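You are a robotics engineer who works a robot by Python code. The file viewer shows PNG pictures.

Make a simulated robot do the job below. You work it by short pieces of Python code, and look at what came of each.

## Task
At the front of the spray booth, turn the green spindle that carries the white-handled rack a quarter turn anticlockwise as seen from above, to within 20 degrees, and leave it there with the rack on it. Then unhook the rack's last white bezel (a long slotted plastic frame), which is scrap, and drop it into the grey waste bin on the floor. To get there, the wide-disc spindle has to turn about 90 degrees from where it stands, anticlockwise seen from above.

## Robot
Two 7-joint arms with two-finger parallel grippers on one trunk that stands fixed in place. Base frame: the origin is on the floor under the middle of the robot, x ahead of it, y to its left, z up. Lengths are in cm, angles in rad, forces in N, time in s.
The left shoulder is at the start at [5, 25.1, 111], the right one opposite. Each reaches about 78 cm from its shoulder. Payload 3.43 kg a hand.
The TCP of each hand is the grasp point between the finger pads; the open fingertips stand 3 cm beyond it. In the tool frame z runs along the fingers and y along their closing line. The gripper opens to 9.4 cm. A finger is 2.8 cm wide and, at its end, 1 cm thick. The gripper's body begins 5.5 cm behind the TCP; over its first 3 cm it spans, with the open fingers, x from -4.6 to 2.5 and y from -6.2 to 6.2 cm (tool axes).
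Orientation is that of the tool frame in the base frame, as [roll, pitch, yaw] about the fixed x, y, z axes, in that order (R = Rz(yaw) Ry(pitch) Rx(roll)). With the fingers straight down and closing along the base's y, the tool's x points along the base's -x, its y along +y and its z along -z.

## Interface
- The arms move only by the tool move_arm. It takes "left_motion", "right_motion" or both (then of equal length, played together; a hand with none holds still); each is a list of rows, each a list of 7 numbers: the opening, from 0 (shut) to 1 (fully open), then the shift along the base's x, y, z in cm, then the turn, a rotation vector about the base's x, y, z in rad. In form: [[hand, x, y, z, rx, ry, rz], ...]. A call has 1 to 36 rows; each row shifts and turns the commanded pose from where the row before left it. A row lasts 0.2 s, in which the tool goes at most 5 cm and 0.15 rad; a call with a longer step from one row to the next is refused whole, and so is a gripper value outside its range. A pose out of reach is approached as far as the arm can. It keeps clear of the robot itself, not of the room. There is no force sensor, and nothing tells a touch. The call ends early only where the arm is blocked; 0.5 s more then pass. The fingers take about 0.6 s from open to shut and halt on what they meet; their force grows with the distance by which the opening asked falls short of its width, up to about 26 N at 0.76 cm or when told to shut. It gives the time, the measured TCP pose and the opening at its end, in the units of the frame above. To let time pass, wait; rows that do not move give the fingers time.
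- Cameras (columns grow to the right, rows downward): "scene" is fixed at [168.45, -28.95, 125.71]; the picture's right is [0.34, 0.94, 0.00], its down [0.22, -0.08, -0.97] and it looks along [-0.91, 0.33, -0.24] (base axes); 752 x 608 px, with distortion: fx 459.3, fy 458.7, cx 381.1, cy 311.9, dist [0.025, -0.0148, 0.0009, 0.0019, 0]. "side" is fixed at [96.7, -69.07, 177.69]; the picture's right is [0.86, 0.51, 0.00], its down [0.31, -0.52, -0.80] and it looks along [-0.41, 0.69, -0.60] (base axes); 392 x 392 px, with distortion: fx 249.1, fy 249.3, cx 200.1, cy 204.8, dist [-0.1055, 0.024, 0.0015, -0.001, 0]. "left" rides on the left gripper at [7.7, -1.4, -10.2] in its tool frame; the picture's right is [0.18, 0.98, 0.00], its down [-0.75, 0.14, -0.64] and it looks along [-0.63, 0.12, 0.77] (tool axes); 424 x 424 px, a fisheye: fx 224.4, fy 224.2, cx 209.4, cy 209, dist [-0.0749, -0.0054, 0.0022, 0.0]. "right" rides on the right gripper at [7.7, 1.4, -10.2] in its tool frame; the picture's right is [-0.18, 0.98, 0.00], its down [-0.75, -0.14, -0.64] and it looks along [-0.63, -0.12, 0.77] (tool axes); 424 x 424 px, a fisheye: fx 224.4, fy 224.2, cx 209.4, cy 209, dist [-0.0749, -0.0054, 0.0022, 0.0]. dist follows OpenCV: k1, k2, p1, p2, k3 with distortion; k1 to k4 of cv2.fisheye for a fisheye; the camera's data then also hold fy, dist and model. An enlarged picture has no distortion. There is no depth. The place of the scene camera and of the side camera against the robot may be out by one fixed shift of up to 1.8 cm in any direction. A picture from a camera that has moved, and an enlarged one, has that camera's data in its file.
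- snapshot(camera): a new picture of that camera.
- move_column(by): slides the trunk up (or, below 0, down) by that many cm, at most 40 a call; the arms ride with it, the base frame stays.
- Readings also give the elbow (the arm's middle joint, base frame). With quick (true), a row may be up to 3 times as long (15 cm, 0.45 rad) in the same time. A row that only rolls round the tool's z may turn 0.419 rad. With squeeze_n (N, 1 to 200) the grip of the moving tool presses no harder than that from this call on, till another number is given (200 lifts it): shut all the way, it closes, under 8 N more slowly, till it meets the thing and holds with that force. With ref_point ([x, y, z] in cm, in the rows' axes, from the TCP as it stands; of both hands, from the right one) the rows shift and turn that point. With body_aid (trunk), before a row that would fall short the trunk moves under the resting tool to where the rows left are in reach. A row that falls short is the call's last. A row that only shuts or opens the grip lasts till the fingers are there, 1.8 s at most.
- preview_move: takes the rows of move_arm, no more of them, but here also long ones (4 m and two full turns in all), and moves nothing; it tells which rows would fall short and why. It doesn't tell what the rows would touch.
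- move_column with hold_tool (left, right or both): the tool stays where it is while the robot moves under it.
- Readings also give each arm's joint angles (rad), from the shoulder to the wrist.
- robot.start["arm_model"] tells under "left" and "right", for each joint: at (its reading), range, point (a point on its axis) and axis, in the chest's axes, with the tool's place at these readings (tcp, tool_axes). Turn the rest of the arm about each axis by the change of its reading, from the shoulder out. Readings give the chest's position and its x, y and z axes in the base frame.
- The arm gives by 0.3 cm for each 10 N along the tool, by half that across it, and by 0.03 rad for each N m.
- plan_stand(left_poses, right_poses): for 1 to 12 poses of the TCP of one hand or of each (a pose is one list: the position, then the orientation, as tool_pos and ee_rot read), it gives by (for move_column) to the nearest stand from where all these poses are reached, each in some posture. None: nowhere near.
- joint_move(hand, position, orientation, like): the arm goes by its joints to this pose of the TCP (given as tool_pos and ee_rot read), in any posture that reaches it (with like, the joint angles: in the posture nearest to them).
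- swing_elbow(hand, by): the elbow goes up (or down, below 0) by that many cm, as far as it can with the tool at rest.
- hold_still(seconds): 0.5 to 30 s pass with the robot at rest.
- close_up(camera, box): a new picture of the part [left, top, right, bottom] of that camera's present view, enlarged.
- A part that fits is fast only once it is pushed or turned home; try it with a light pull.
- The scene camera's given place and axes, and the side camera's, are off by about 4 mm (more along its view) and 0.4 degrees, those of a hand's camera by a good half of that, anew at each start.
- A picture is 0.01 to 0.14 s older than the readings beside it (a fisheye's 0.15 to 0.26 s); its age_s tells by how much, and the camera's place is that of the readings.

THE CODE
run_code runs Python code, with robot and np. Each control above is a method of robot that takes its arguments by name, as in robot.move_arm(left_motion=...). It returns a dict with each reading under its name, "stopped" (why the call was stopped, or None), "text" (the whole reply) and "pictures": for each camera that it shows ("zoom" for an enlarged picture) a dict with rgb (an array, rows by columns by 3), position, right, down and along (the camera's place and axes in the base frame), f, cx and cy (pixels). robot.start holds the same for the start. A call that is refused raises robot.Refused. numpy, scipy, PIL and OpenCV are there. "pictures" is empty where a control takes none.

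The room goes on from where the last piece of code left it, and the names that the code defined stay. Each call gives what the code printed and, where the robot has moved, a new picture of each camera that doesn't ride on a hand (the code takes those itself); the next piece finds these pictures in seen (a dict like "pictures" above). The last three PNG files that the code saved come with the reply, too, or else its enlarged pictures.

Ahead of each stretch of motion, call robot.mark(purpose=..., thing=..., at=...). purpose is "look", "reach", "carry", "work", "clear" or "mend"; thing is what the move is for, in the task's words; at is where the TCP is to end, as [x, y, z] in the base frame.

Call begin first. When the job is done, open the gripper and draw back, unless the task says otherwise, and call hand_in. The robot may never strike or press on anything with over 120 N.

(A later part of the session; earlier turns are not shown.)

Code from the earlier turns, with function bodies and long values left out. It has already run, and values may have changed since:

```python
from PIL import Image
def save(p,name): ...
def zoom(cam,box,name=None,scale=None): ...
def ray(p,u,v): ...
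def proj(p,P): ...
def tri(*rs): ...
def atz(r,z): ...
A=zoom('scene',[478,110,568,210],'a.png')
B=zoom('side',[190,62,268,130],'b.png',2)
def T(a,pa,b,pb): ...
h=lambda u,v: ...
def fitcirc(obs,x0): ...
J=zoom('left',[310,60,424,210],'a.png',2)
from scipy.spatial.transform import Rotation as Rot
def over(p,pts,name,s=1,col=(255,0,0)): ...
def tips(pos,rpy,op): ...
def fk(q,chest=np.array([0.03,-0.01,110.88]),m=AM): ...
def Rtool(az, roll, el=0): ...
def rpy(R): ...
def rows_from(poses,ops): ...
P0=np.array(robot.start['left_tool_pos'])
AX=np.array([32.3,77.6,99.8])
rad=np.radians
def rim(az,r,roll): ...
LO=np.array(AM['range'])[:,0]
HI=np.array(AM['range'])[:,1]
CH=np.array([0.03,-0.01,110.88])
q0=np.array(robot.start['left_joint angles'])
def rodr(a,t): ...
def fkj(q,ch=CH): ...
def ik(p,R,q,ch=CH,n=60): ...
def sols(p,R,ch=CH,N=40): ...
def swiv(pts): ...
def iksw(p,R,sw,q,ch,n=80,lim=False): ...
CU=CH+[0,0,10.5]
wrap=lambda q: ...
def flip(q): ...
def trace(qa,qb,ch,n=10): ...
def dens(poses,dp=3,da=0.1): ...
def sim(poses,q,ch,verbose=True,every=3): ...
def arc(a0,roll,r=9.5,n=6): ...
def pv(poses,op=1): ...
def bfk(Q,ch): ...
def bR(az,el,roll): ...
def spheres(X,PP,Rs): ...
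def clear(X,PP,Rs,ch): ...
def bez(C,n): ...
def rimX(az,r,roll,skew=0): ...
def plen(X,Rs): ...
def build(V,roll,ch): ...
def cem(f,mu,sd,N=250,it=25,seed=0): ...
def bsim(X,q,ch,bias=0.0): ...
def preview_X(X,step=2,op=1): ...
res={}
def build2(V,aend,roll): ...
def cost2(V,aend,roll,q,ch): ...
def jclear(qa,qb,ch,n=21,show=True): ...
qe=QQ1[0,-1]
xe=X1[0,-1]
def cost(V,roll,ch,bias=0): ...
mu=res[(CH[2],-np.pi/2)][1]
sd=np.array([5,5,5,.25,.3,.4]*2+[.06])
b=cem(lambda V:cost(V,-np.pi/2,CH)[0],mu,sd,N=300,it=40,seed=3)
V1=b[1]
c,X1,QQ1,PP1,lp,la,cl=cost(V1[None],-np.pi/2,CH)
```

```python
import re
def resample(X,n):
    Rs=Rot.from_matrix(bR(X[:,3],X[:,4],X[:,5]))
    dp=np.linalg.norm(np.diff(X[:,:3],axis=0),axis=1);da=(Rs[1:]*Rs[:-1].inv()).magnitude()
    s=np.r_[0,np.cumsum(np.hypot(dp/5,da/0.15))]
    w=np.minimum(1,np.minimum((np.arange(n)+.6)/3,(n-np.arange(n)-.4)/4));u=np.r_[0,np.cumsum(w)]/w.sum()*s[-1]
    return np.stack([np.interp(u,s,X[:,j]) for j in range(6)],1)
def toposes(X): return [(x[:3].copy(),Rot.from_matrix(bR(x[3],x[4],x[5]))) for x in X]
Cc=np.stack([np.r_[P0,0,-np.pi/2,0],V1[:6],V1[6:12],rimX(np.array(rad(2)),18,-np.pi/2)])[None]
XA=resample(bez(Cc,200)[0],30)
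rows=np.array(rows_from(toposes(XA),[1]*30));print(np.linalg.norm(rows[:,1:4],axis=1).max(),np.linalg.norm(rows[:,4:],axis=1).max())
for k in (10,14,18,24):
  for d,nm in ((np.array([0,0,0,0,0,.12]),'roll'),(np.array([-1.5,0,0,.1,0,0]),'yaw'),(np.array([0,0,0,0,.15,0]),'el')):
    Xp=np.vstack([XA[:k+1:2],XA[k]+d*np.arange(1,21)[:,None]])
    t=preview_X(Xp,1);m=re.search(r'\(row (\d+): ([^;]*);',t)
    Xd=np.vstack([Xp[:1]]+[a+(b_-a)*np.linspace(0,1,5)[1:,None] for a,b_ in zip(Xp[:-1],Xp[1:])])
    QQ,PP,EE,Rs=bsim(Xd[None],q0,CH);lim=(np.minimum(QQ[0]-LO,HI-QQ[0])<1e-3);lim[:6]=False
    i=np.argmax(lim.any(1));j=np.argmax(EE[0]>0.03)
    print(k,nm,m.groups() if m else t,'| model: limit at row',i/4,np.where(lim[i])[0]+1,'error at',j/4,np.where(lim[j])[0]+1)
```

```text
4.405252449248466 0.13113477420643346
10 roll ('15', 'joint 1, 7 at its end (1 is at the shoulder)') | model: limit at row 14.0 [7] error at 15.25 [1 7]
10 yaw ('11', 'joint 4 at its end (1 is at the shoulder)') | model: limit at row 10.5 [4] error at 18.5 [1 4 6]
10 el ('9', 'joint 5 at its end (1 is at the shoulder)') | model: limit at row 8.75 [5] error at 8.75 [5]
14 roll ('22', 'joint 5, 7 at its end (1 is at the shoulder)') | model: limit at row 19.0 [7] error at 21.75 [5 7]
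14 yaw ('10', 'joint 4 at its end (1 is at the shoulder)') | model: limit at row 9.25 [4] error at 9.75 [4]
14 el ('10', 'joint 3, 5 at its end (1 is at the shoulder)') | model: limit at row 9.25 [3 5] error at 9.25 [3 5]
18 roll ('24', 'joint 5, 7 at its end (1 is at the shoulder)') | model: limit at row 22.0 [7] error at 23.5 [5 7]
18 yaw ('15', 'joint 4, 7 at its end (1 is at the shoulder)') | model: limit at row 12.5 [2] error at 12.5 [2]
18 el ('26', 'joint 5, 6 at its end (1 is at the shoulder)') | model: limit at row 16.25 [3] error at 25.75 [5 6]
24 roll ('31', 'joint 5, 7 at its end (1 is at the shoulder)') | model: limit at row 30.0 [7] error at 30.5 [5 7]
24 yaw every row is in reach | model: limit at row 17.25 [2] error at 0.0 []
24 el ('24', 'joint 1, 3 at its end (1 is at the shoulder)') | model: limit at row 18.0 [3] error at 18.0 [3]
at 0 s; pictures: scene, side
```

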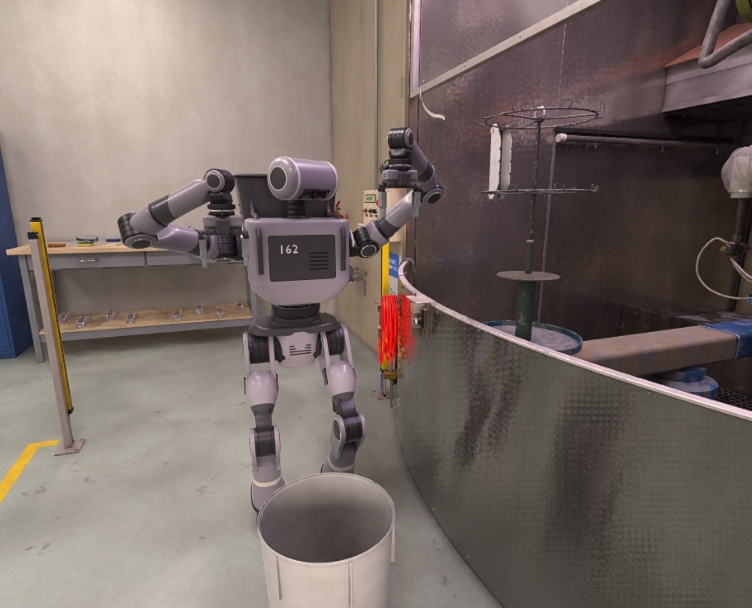

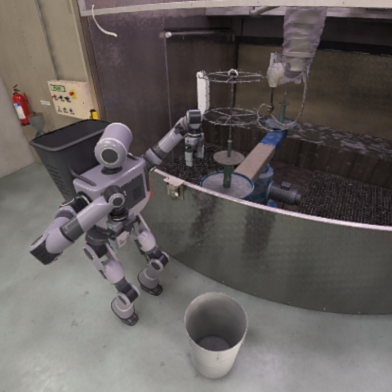

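```python
REF=dict(spindle=zoom('scene',[480,230,590,340]),rack=zoom('side',[190,62,268,130]))
def show(r):
    print(r['stopped']);print({k:r[k] for k in ('time','left_tool_pos','left_ee_rot','left_opening','left_joint angles','left_elbow','chest position')})
ops=np.r_[np.linspace(1,0.55,8),[0.55]*22]
rows=rows_from(toposes(XA),ops)
print(robot.preview_move(left_motion=rows)['text'])
robot.mark(purpose='reach',thing='green spindle (rim of its wide disc)',at=rim(rad(2),9.5,-np.pi/2)[0].round(1).tolist())
r=robot.move_arm(left_motion=rows);show(r);print(XA[-1]);print(r['text'])
L1=robot.snapshot(camera='left')['pictures']['left']
th=np.linspace(0,2*np.pi,36,endpoint=False)
circ=lambda c,R_:np.stack([c[0]+R_*np.cos(th),c[1]+R_*np.sin(th),0*th+c[2]],1)
over(L1,circ(AX,11),'a.png',2)
```

```text
every row is in reach
None
{'time': 6.8, 'left_tool_pos': [14.44, 76.96, 99.72], 'left_ee_rot': [-1.571, 0.0, -1.536], 'left_opening': 5.2, 'left_joint angles': [1.059, 2.042, -2.182, 1.005, -2.105, -1.456, -0.654], 'left_elbow': [-6.01, 52.31, 115.68], 'chest position': [0.03, -0.01, 110.86]}
[14.31096511 76.97180906 99.8         0.03490659  0.         -1.57079633]
time: 6.8
left_tool_pos: [14.44, 76.96, 99.72]
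left_ee_rot: [-1.571, 0.0, -1.536]
left_opening: 5.2
left_joint angles: [1.059, 2.042, -2.182, 1.005, -2.105, -1.456, -0.654]
left_elbow: [-6.01, 52.31, 115.68]
right_tool_pos: [37.66, -25.09, 111.57]
right_ee_rot: [3.141, -0.001, 3.139]
right_opening: 9.39
right_joint angles: [1.876, 0.894, -1.272, 1.869, -1.199, 2.011, -2.051]
right_elbow: [23.94, -46.99, 117.6]
left joints allow a turn about the tool's z of: [2.618, -3.665]
trunk travel left (down, up): [-32.5, 10.7]
chest position: [0.03, -0.01, 110.86]
chest axes: [[1.0, 0.0, 0.0], [0.0, 1.0, 0.0001], [0.0, -0.0001, 1.0]]
at 7 s; pictures: scene, side, a.png
```

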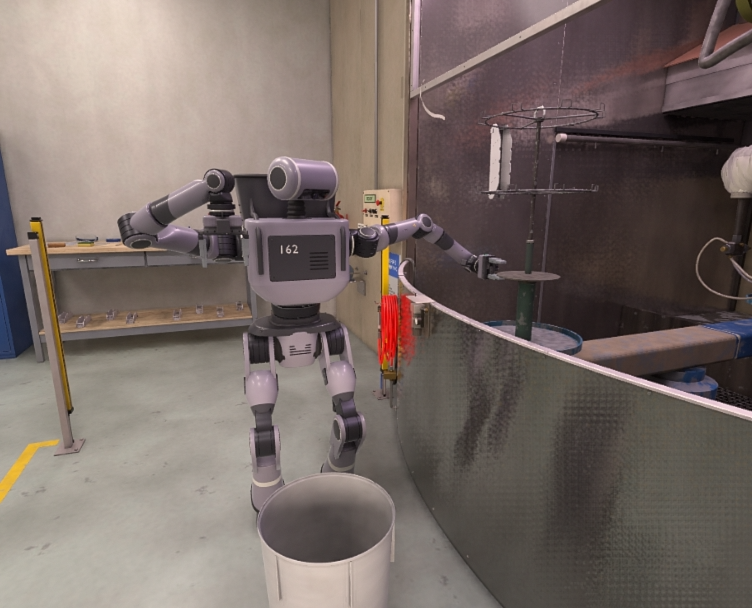

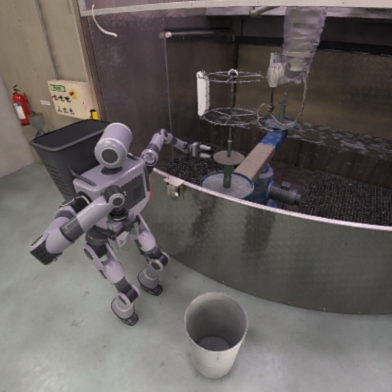

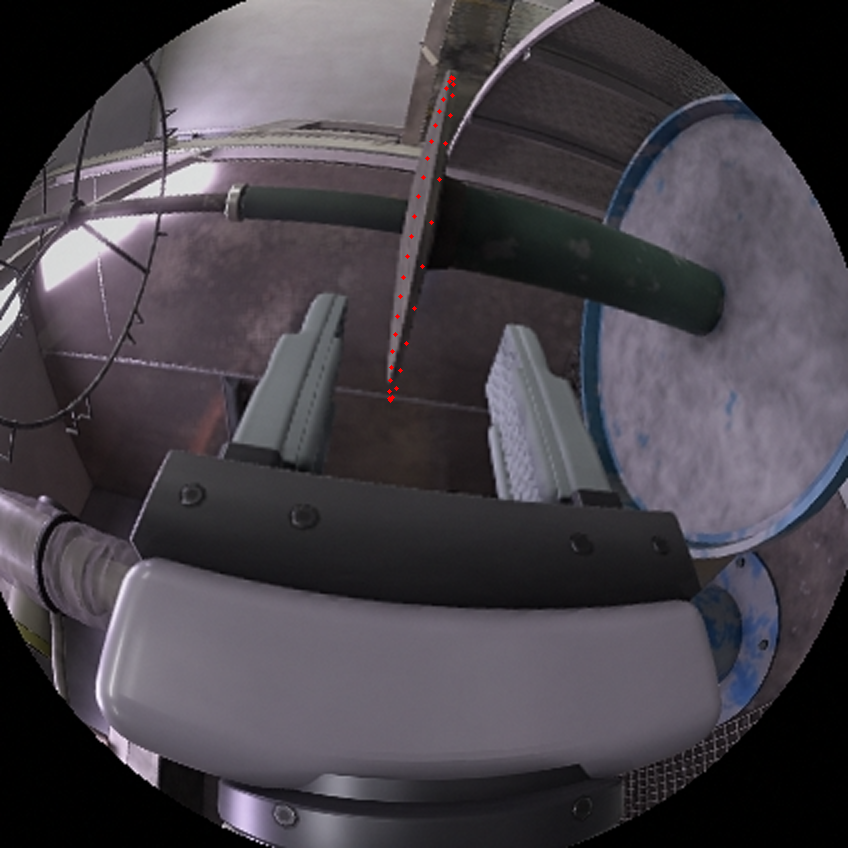

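```python
N1=zoom('left',[110,20,310,220]);
tp=tips(r['left_tool_pos'],r['left_ee_rot'],5.2)
over(N1,np.vstack([circ(AX,11),tp]),'a.png',2)
N2=zoom('scene',[470,235,570,300]);over(N2,np.vstack([circ(AX,11),tp]),'b.png')
N3=zoom('side',[190,125,255,180]);over(N3,np.vstack([circ(AX,11),tp]),'c.png',2)
print(N1['f'],N1['position'])
```

```text
265.1 [  4.5   68.91 101.07]
at 7 s; pictures: a.png, b.png, c.png
```

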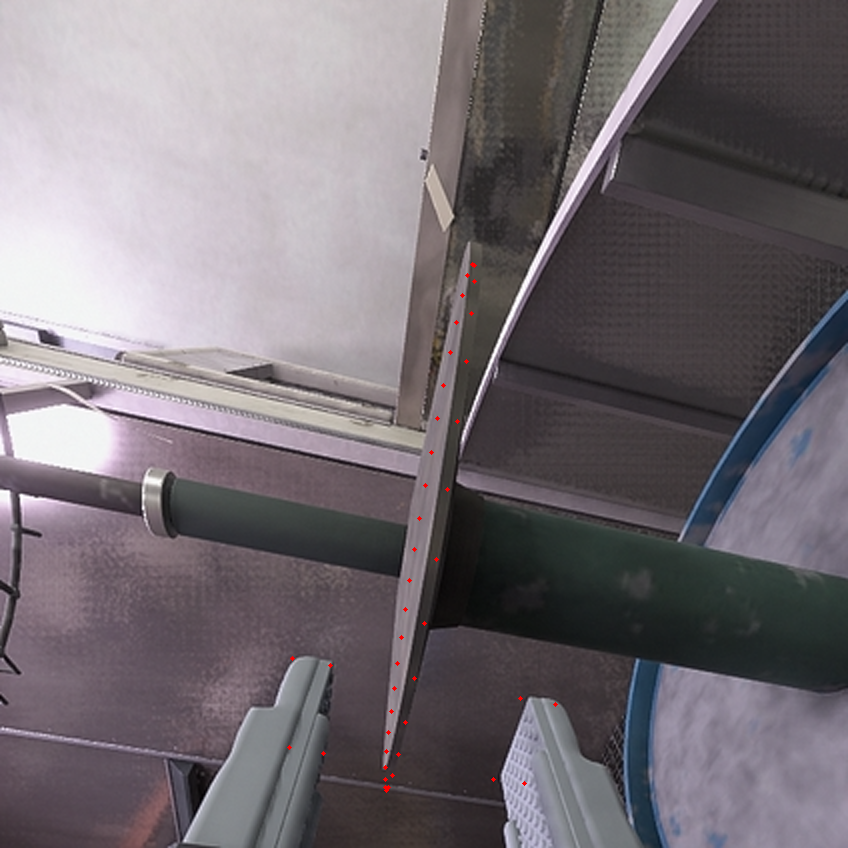

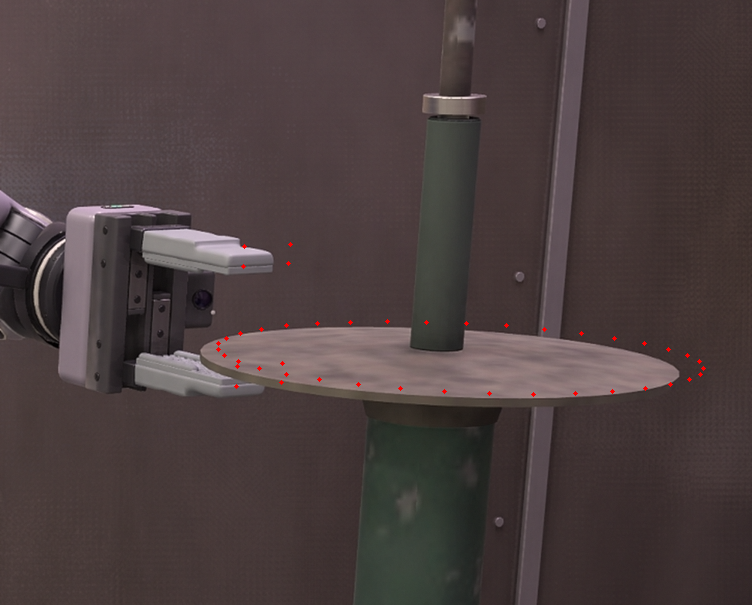

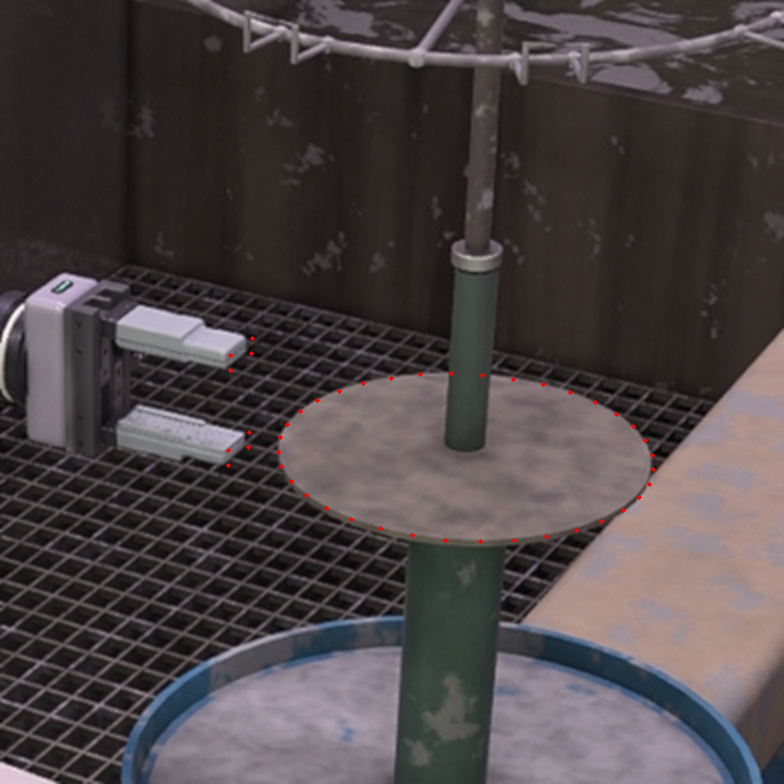

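```python
def ang(p,uv):
    o,d=ray(p,*uv);return np.arctan2(d[1],d[0])
a1=ang(N1,h(471,241));a2=ang(N1,h(386,770));am=(a1+a2)/2;hw=(a2-a1)/2
for R_ in (10.85,11): 
    dd=R_/np.sin(hw);print('from extremes',R_,N1['position'][:2]+dd*np.array([np.cos(am),np.sin(am)]),np.degrees(am))
print('tube dir',np.degrees([(ang(N1,h(300,503))+ang(N1,h(292,557)))/2,(ang(N1,h(600,522))+ang(N1,h(585,649)))/2]))
print('collar',tri(ray(N1,*h(158,502)),ray(J,*h(826,776))))
print('tube foot',tri(ray(N1,*h(409,548)),ray(J,*h(619,706))))
obs=[(J,[h(452,775),h(500,805),h(816,580),h(770,545),h(600,598),h(680,748),h(520,662)]),
     (N1,[h(471,241),h(386,770),h(403,560),h(428,420)]),
     (N2,[(201+16,354-7),(679+16,372-7),(420+16,327-7),(460+16,398-7)]),
     (N3,[h(278+5.5,452+3.7),h(653+5.5,466+3.7),h(466+5.5,373+3.7),h(466+5.5,541+3.7)])]
print(fitcirc(obs,[32.5,77,99.9,11]))
N4=zoom('left',[170,85,250,165],'a.png',2)
over(N4,np.vstack([circ([32.7,77,z],11) for z in (99.6,100.0)]),'a.png',2)
```

```text
from extremes 10.85 [32.83815889 76.89956295] 15.745084604164969
from extremes 11 [33.22993067 77.01001773] 15.745084604164969
tube dir [15.76406474 15.62053672]
collar (array([ 32.76005345,  76.87177315, 112.39928578]), [0.03, 0.03])
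tube foot (array([ 32.54570398,  76.83716669, 100.78700692]), [0.45, 0.45])
(array([ 32.5 ,  77.09, 100.2 ,  10.94]), np.float64(2.37))
at 7 s; pictures: a.png
```

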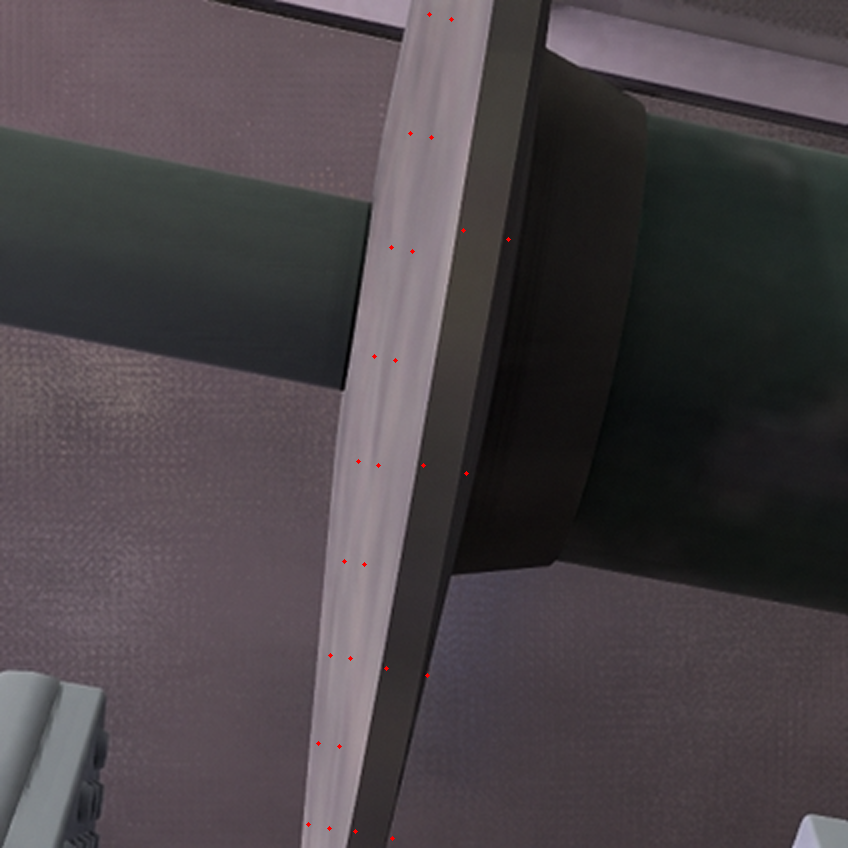

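```python
AX=np.array([32.8,76.95,99.9]);RG=10.4;A0=rad(2)
cur=XA[-1].copy()
tg=rimX(np.array(A0),RG,-np.pi/2)
s=np.array([0,.12,.34,.6,.82,.95,1.0])
Xi=cur+(tg-cur)*s[:,None]
sm=lambda t:t*t*(3-2*t)
XC=rimX(A0+np.pi/2*sm(np.linspace(0,1,23)),RG,-np.pi/2)
print(preview_X(np.vstack([Xi,XC[1:]]),1))
rows=rows_from(toposes(Xi),[.55,.55,.5,.45,.4,.4])+[[0,0,0,0,0,0,0]]
robot.mark(purpose='reach',thing='green spindle (rim of its wide disc)',at=tg[:3].round(1).tolist())
r=robot.move_arm(left_motion=rows);show(r);cur=tg.copy();print(tg)
N2=zoom('scene',[470,235,570,300],'b.png')
L2=robot.snapshot(camera='left')['pictures']['left'];over(L2,circ(AX,11),'a.png',2)
```

```text
every row is in reach
None
{'time': 9.0, 'left_tool_pos': [22.62, 76.57, 100.02], 'left_ee_rot': [-1.577, 0.0, -1.537], 'left_opening': 1.03, 'left_joint angles': [0.953, 1.979, -1.943, 1.098, -2.115, -1.251, -0.681], 'left_elbow': [-3.48, 53.24, 116.2], 'chest position': [0.03, -0.05, 110.86]}
[22.4063354  76.58704523 99.9         0.03490659  0.         -1.57079633]
at 9 s; pictures: scene, side, b.png, a.png
```

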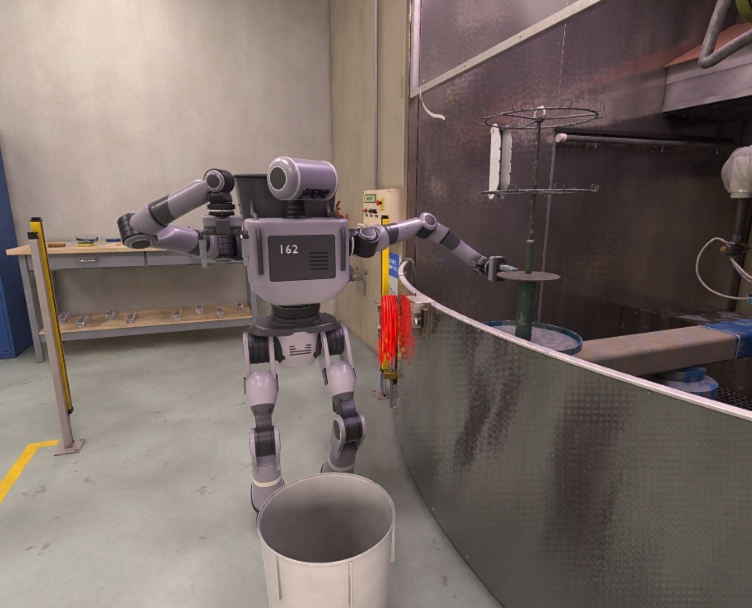

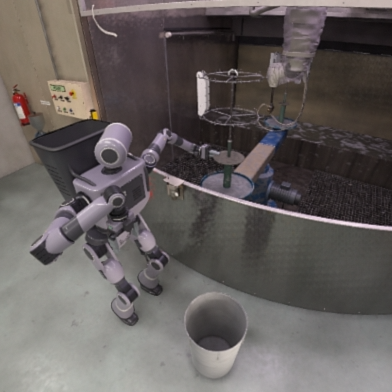

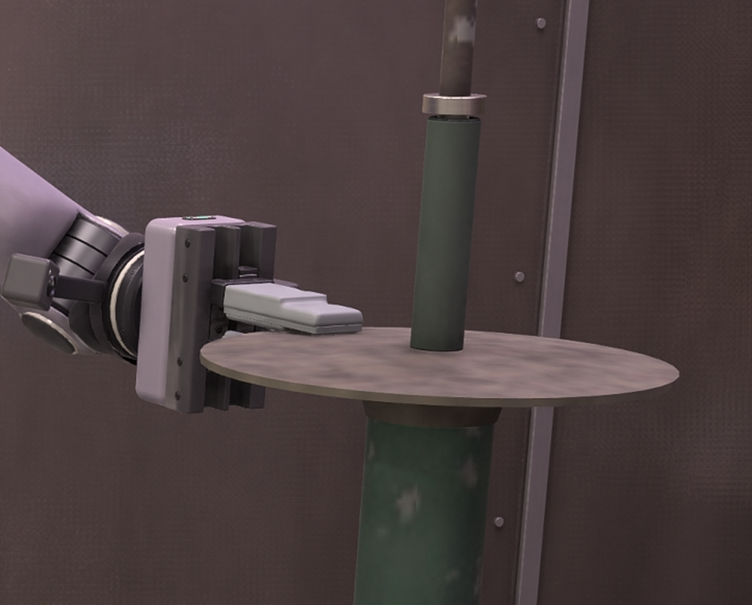

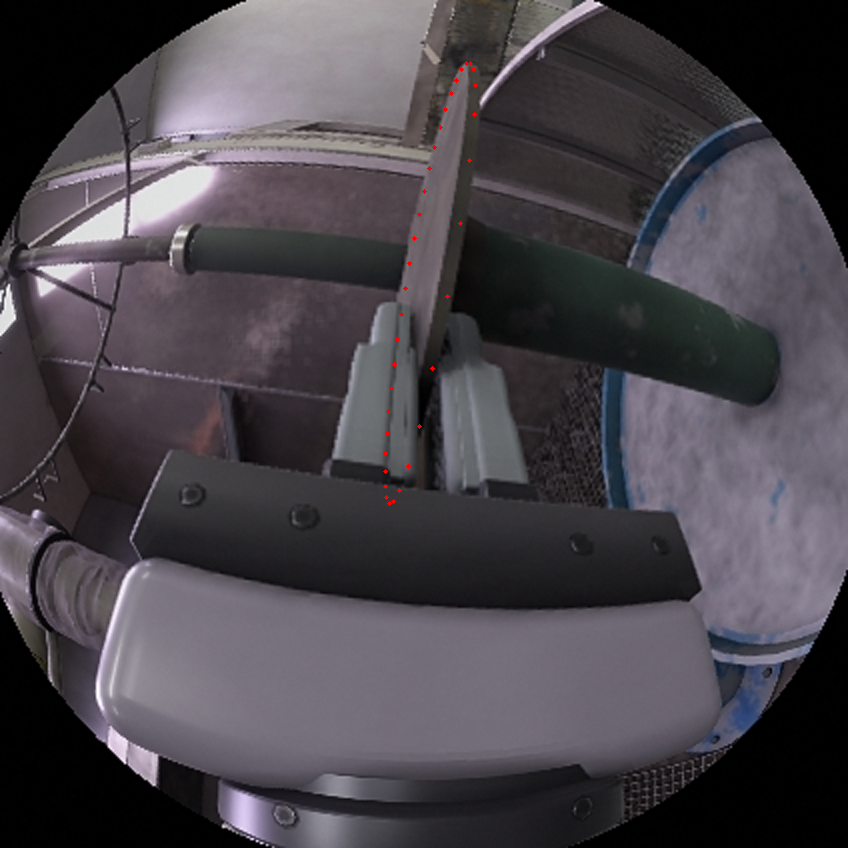

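```python
XC=rimX(A0+np.pi/2*sm(np.linspace(0,1,23)),RG,-np.pi/2);XC[1:,2]+=0.2
rows=rows_from(toposes(XC),[0]*22)
print(robot.preview_move(left_motion=rows)['text'])
robot.mark(purpose='work',thing='green spindle (quarter turn anticlockwise)',at=XC[-1,:3].round(1).tolist())
r=robot.move_arm(left_motion=rows);show(r);cur=XC[-1].copy();print(cur)
Z1b=zoom('scene',[460,80,630,230],'a.png')
Bb=zoom('side',[190,62,275,147],'b.png',2)
N2b=zoom('scene',[480,230,590,340],'c.png')
```

```text
every row is in reach
None
{'time': 13.7, 'left_tool_pos': [33.06, 66.68, 100.06], 'left_ee_rot': [-1.583, 0.003, 0.041], 'left_opening': 1.01, 'left_joint angles': [1.271, 1.546, -1.623, 1.862, 0.028, -1.92, -2.782], 'left_elbow': [7.3, 54.85, 109.85], 'chest position': [-0.04, 0.03, 110.75]}
[ 33.16295477  66.5563354  100.1          1.60570291   0.          -1.57079633]
at 14 s; pictures: scene, side, a.png, b.png, c.png
```

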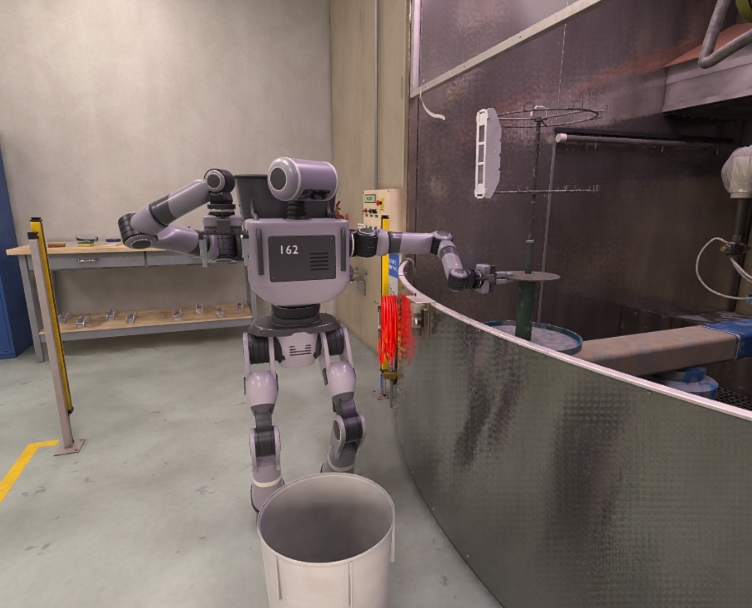

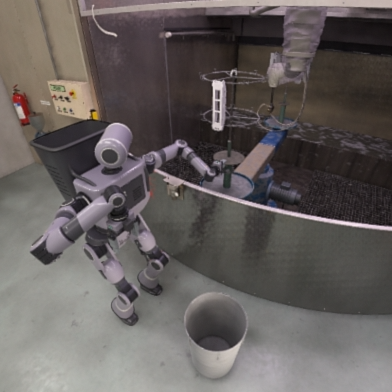

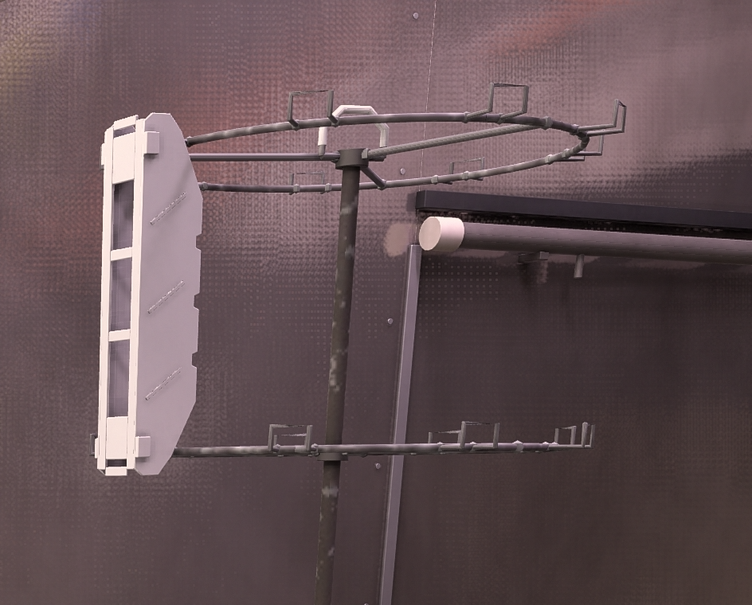

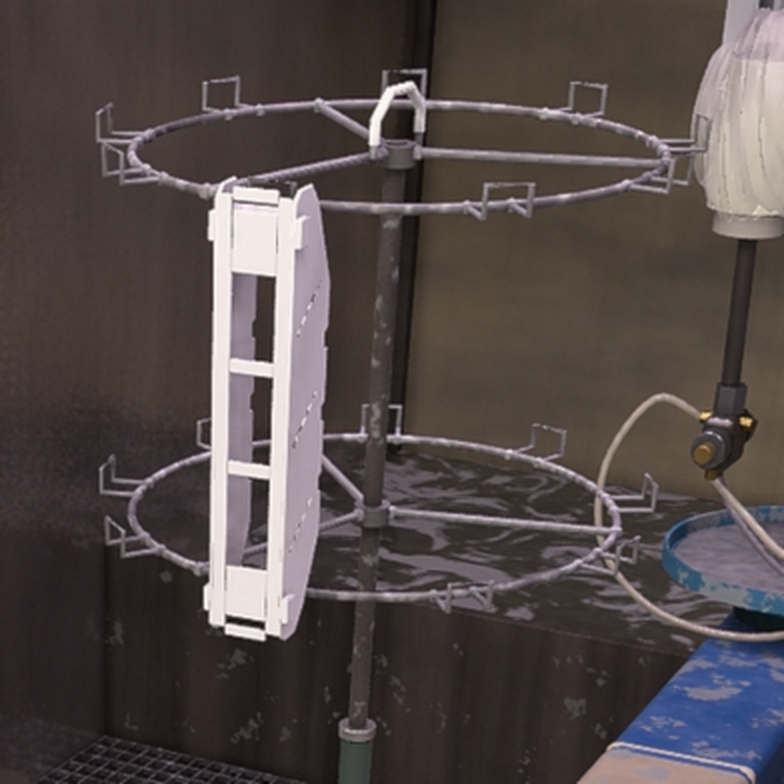

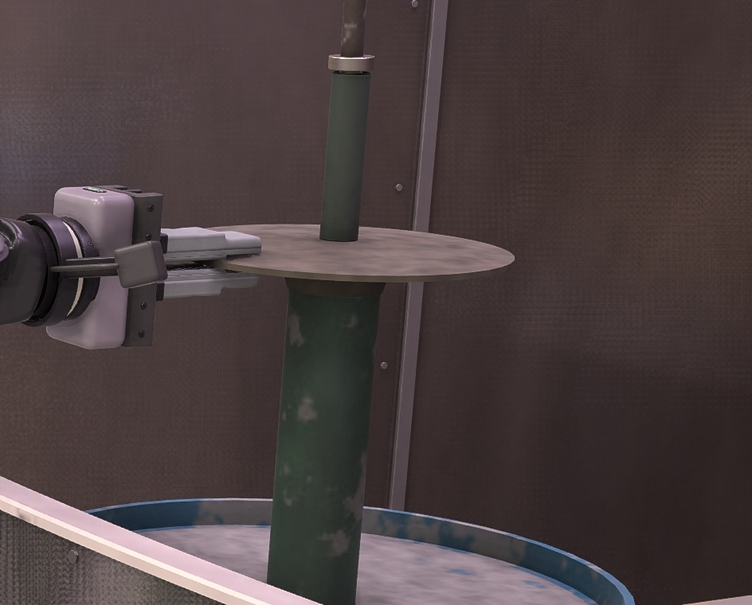

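```python
print('hub',T(Z1b,(350,158),Bb,h(397,153)))
print('bar1',T(Z1b,(121,253),Bb,h(252,368)))
print('bar2',T(Z1b,(119,335),Bb,h(251,470)))
print('top bar',T(Z1b,(125,123),Bb,h(256,196)))
print('bottom bar',T(Z1b,(116,471),Bb,h(245,633)))
print('tab +x top',T(Z1b,(152,143),Bb,h(301,232)),'tab +x bottom',T(Z1b,(142,447),Bb,h(285,608)))
print('tab -x top',T(Z1b,(103,154),Bb,h(212,226)),'tab -x bottom',T(Z1b,(96,446),Bb,h(207,598)))
print('notch',T(Z1b,(199,242),Bb,h(328,340)))
O1=zoom('scene',[468,98,518,140],'a.png')
O2=zoom('side',[205,72,237,104],'b.png',2)
O3=zoom('scene',[466,168,516,210],'c.png')
print(O1['f'],O2['f'],O3['f'])
```

```text
hub (array([ 32.3,  76. , 152.2]), [0.39, 0.39])
bar1 (array([ 33.6,  53.9, 143.6]), [0.25, 0.25])
bar2 (array([ 33.7,  54. , 137.5]), [0.3, 0.3])
top bar (array([ 33.5,  53.8, 153.2]), [0.24, 0.24])
bottom bar (array([ 33.6,  54.4, 127. ]), [0.25, 0.25])
tab +x top (array([ 36.1,  54.6, 151.4]), [0.24, 0.24]) tab +x bottom (array([ 36.1,  55.2, 128.8]), [0.27, 0.27])
tab -x top (array([ 30.7,  53.6, 151.3]), [0.24, 0.24]) tab -x bottom (array([ 30.9,  54.1, 128.9]), [0.21, 0.21])
notch (array([ 36. ,  59.4, 144.4]), [0.26, 0.26])
6645.9 2807.7 6619.9
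at 14 s; pictures: a.png, b.png, c.png
```

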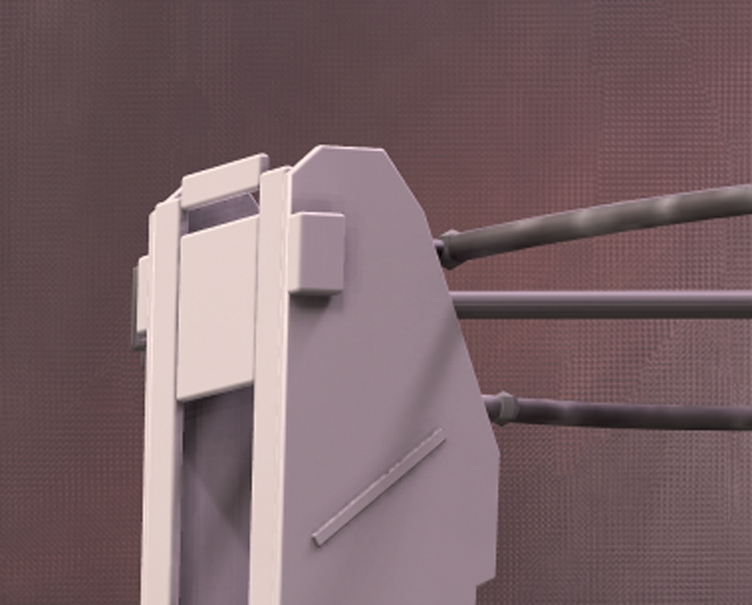

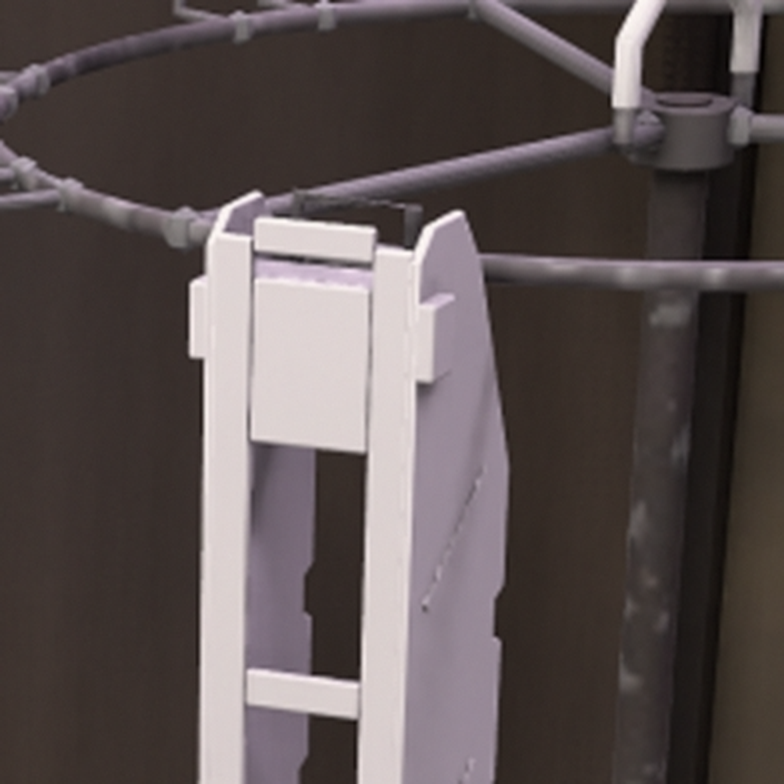

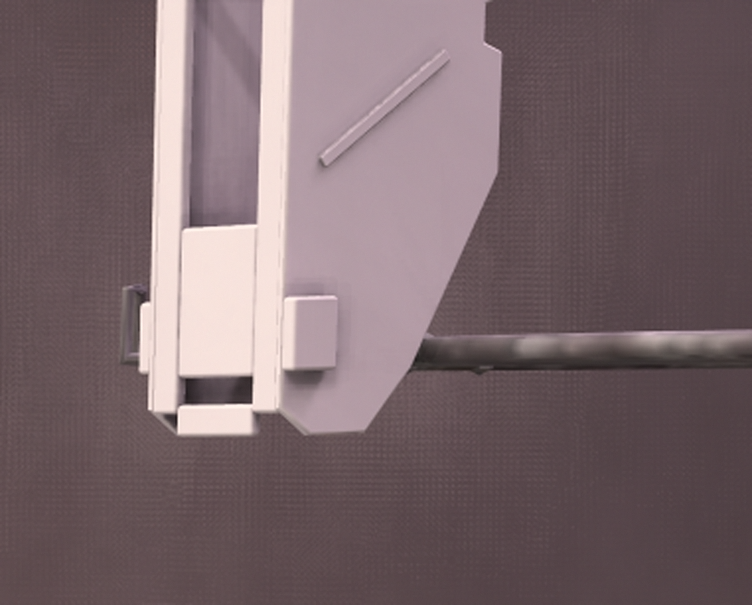

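```python
def crop(p,box,s,name,gam=1.0):
    im=Image.fromarray(np.asarray(p['rgb']).astype(np.uint8)).crop(box);im=im.resize((im.width*s,im.height*s),Image.BICUBIC)
    a=(np.asarray(im)/255.)**gam*255;Image.fromarray(a.astype(np.uint8)).save(name)
crop(A,(160,65,330,195),6,'a.png',0.7)
crop(A,(150,430,320,560),6,'b.png',0.7)
crop(B,(25,60,110,125),12,'c.png',0.8)
```

```text
at 14 s; pictures: a.png, b.png, c.png
```

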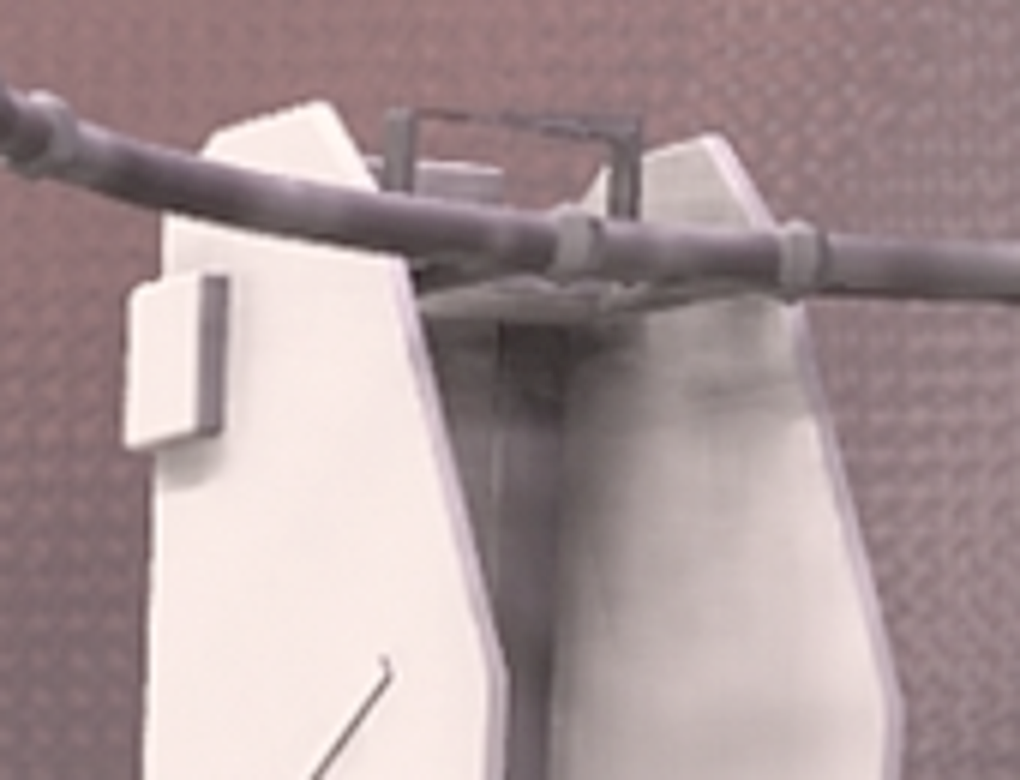

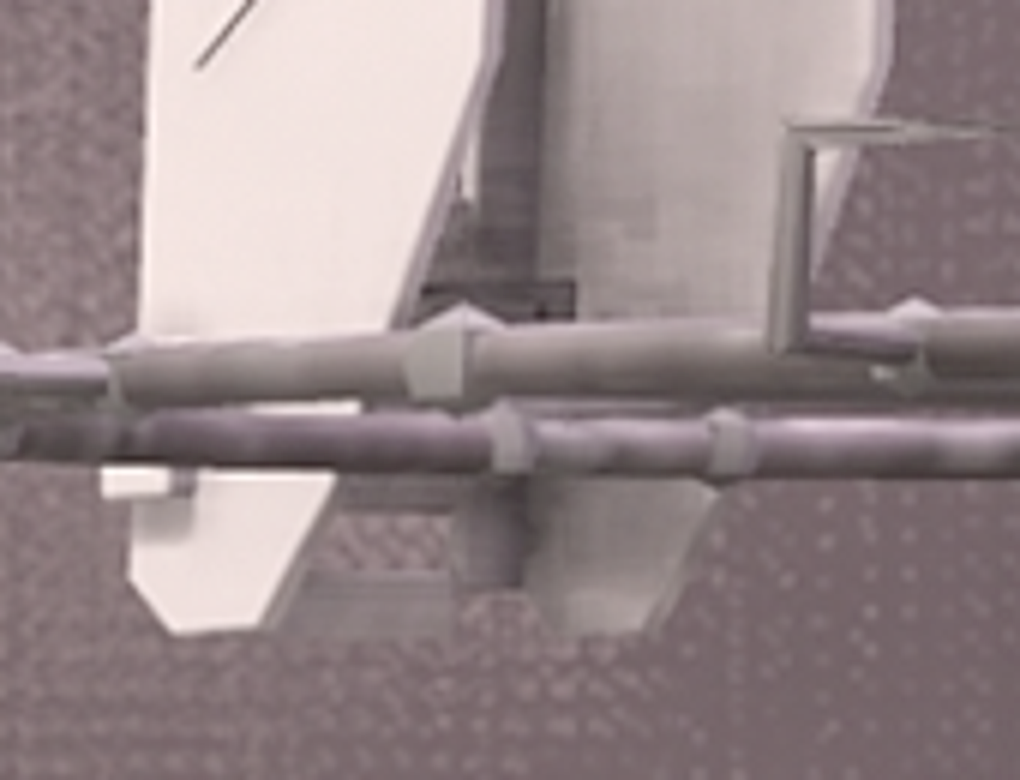

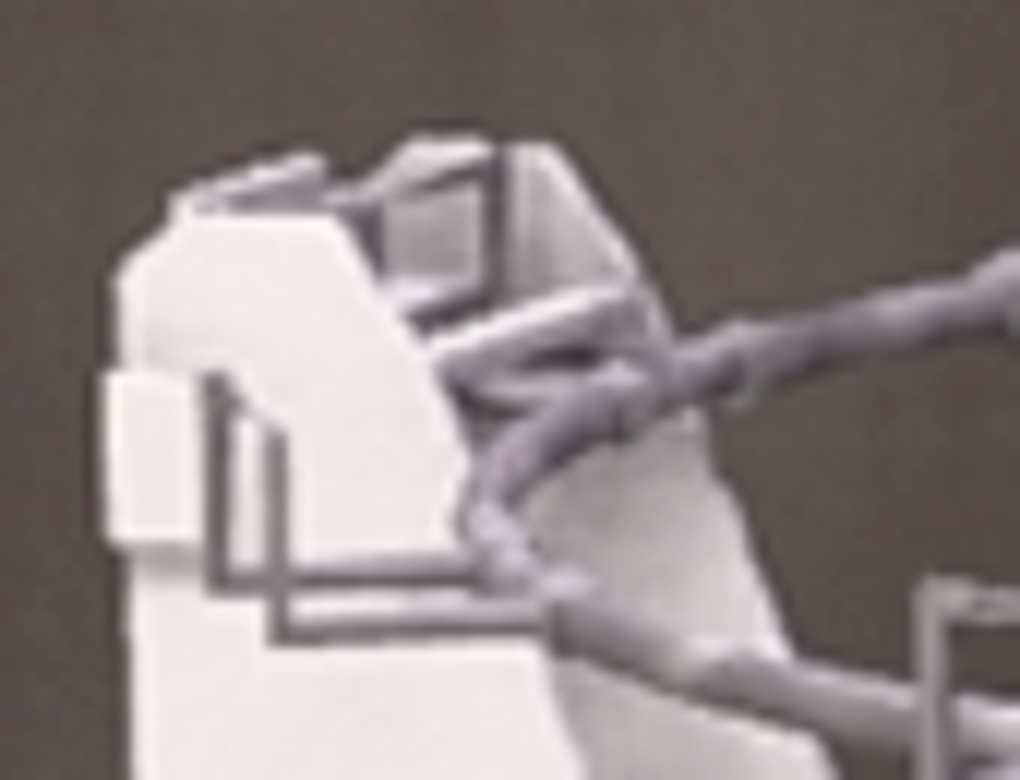

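```python
ca=lambda u,v:(160+(u+.5)/6-.5,65+(v+.5)/6-.5)
cb=lambda u,v:(25+(u+.5)/12-.5,60+(v+.5)/12-.5)
def ataxis(rr,k,val):
    o,d=rr;return (o+d*(val-o[k])/d[k]).round(2)
print('start state')
print('hook far top',T(A,ca(630,118),B,cb(497,150)),'near top',T(A,ca(400,110),B,cb(370,200)))
print('far wall top rear',T(A,ca(712,135),B,cb(550,148)),'near wall top rear',T(A,ca(318,100),B,cb(335,215)),'near top front',T(A,ca(210,135),B,cb(175,210)))
print('ring joints',T(A,ca(575,240),B,cb(625,385)),T(A,ca(805,262),B,cb(740,350)))
for zz in (152.4,152.7):
  print('rear bar',zz,[atz(ray(B,*cb(*uv)),zz).round(2) for uv in [(430,350),(600,287),(450,375),(635,295),(400,300),(470,288),(495,303)]])
print('now')
print('hook tops',[atz(ray(O2,*h(*uv)),153.9).round(2) for uv in [(299,192),(413,206)]])
for nm,uv in dict(topfront=(320,146),toprear=(383,150),kink=(425,212),ringlevel=(436,247),full=(499,453),front=(289,172)).items():
    print(nm,ataxis(ray(O1,*uv),0,36.0))
print('ring joint',[ataxis(ray(O1,453,247),0,x) for x in (34.3,34.8)])
for nm,uv in dict(botfront=(305,435),botrear=(365,432),ringlevel=(422,352),full=(498,172),front=(280,410)).items():
    print(nm,ataxis(ray(O3,*uv),0,36.1))
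print('wall tops',T(O1,(383,150),O2,h(461,211)),T(O1,(320,146),O2,h(430,228)),T(O1,(499,453),O2,h(509,465)))
print('front plate corners',T(O1,(178,400),O2,h(252,441)),T(O1,(254,383),O2,h(364,451)))
```

```text
start state
hook far top (array([ 11. ,  77.4, 153.7]), [0.31, 0.31]) near top (array([ 11.2,  74.5, 153.6]), [0.31, 0.31])
far wall top rear (array([ 11.1,  78.4, 153.6]), [0.33, 0.33]) near wall top rear (array([ 11.4,  73.4, 153.6]), [0.33, 0.33]) near top front (array([  9.6,  73.3, 153.6]), [0.32, 0.32])
ring joints (array([ 14. ,  74.8, 152.1]), [0.37, 0.37]) (array([ 13.7,  77.8, 152. ]), [0.34, 0.34])
rear bar 152.4 [array([ 11.4 ,  75.69, 152.4 ]), array([ 10.94,  80.03, 152.4 ]), array([ 12.35,  74.49, 152.4 ]), array([ 11.51,  79.77, 152.4 ]), array([  9.54,  78.22, 152.4 ]), array([  9.79,  79.26, 152.4 ]), array([ 10.5 ,  78.57, 152.4 ])]
rear bar 152.7 [array([ 12.41,  73.98, 152.7 ]), array([ 11.96,  78.26, 152.7 ]), array([ 13.35,  72.78, 152.7 ]), array([ 12.52,  78.01, 152.7 ]), array([ 10.57,  76.47, 152.7 ]), array([ 10.82,  77.5 , 152.7 ]), array([ 11.52,  76.82, 152.7 ])]
now
hook tops [array([ 32.05,  56.04, 153.9 ]), array([ 35.  ,  55.87, 153.9 ])]
topfront [ 36.    54.46 153.3 ]
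toprear [ 36.    56.03 153.32]
kink [ 36.    57.16 152.14]
ringlevel [ 36.    57.48 151.46]
full [ 36.    59.37 147.37]
front [ 36.    53.73 152.74]
ring joint [array([ 34.3 ,  59.02, 151.81]), array([ 34.8 ,  58.7 , 151.71])]
botfront [ 36.1   55.06 126.39]
botrear [ 36.1   56.62 126.46]
ringlevel [ 36.1   58.   128.21]
full [ 36.1   59.72 132.14]
front [ 36.1   54.38 126.93]
wall tops (array([ 35.8,  56.3, 153.6]), [0.26, 0.26]) (array([ 35.9,  54.6, 153.5]), [0.23, 0.23]) (array([ 35.7,  59.7, 147.7]), [0.3, 0.3])
front plate corners (array([ 32.1,  53.8, 148.9]), [0.24, 0.24]) (array([ 34.8,  54. , 148.9]), [0.27, 0.27])
at 14 s; pictures: none, as the robot has not moved
```

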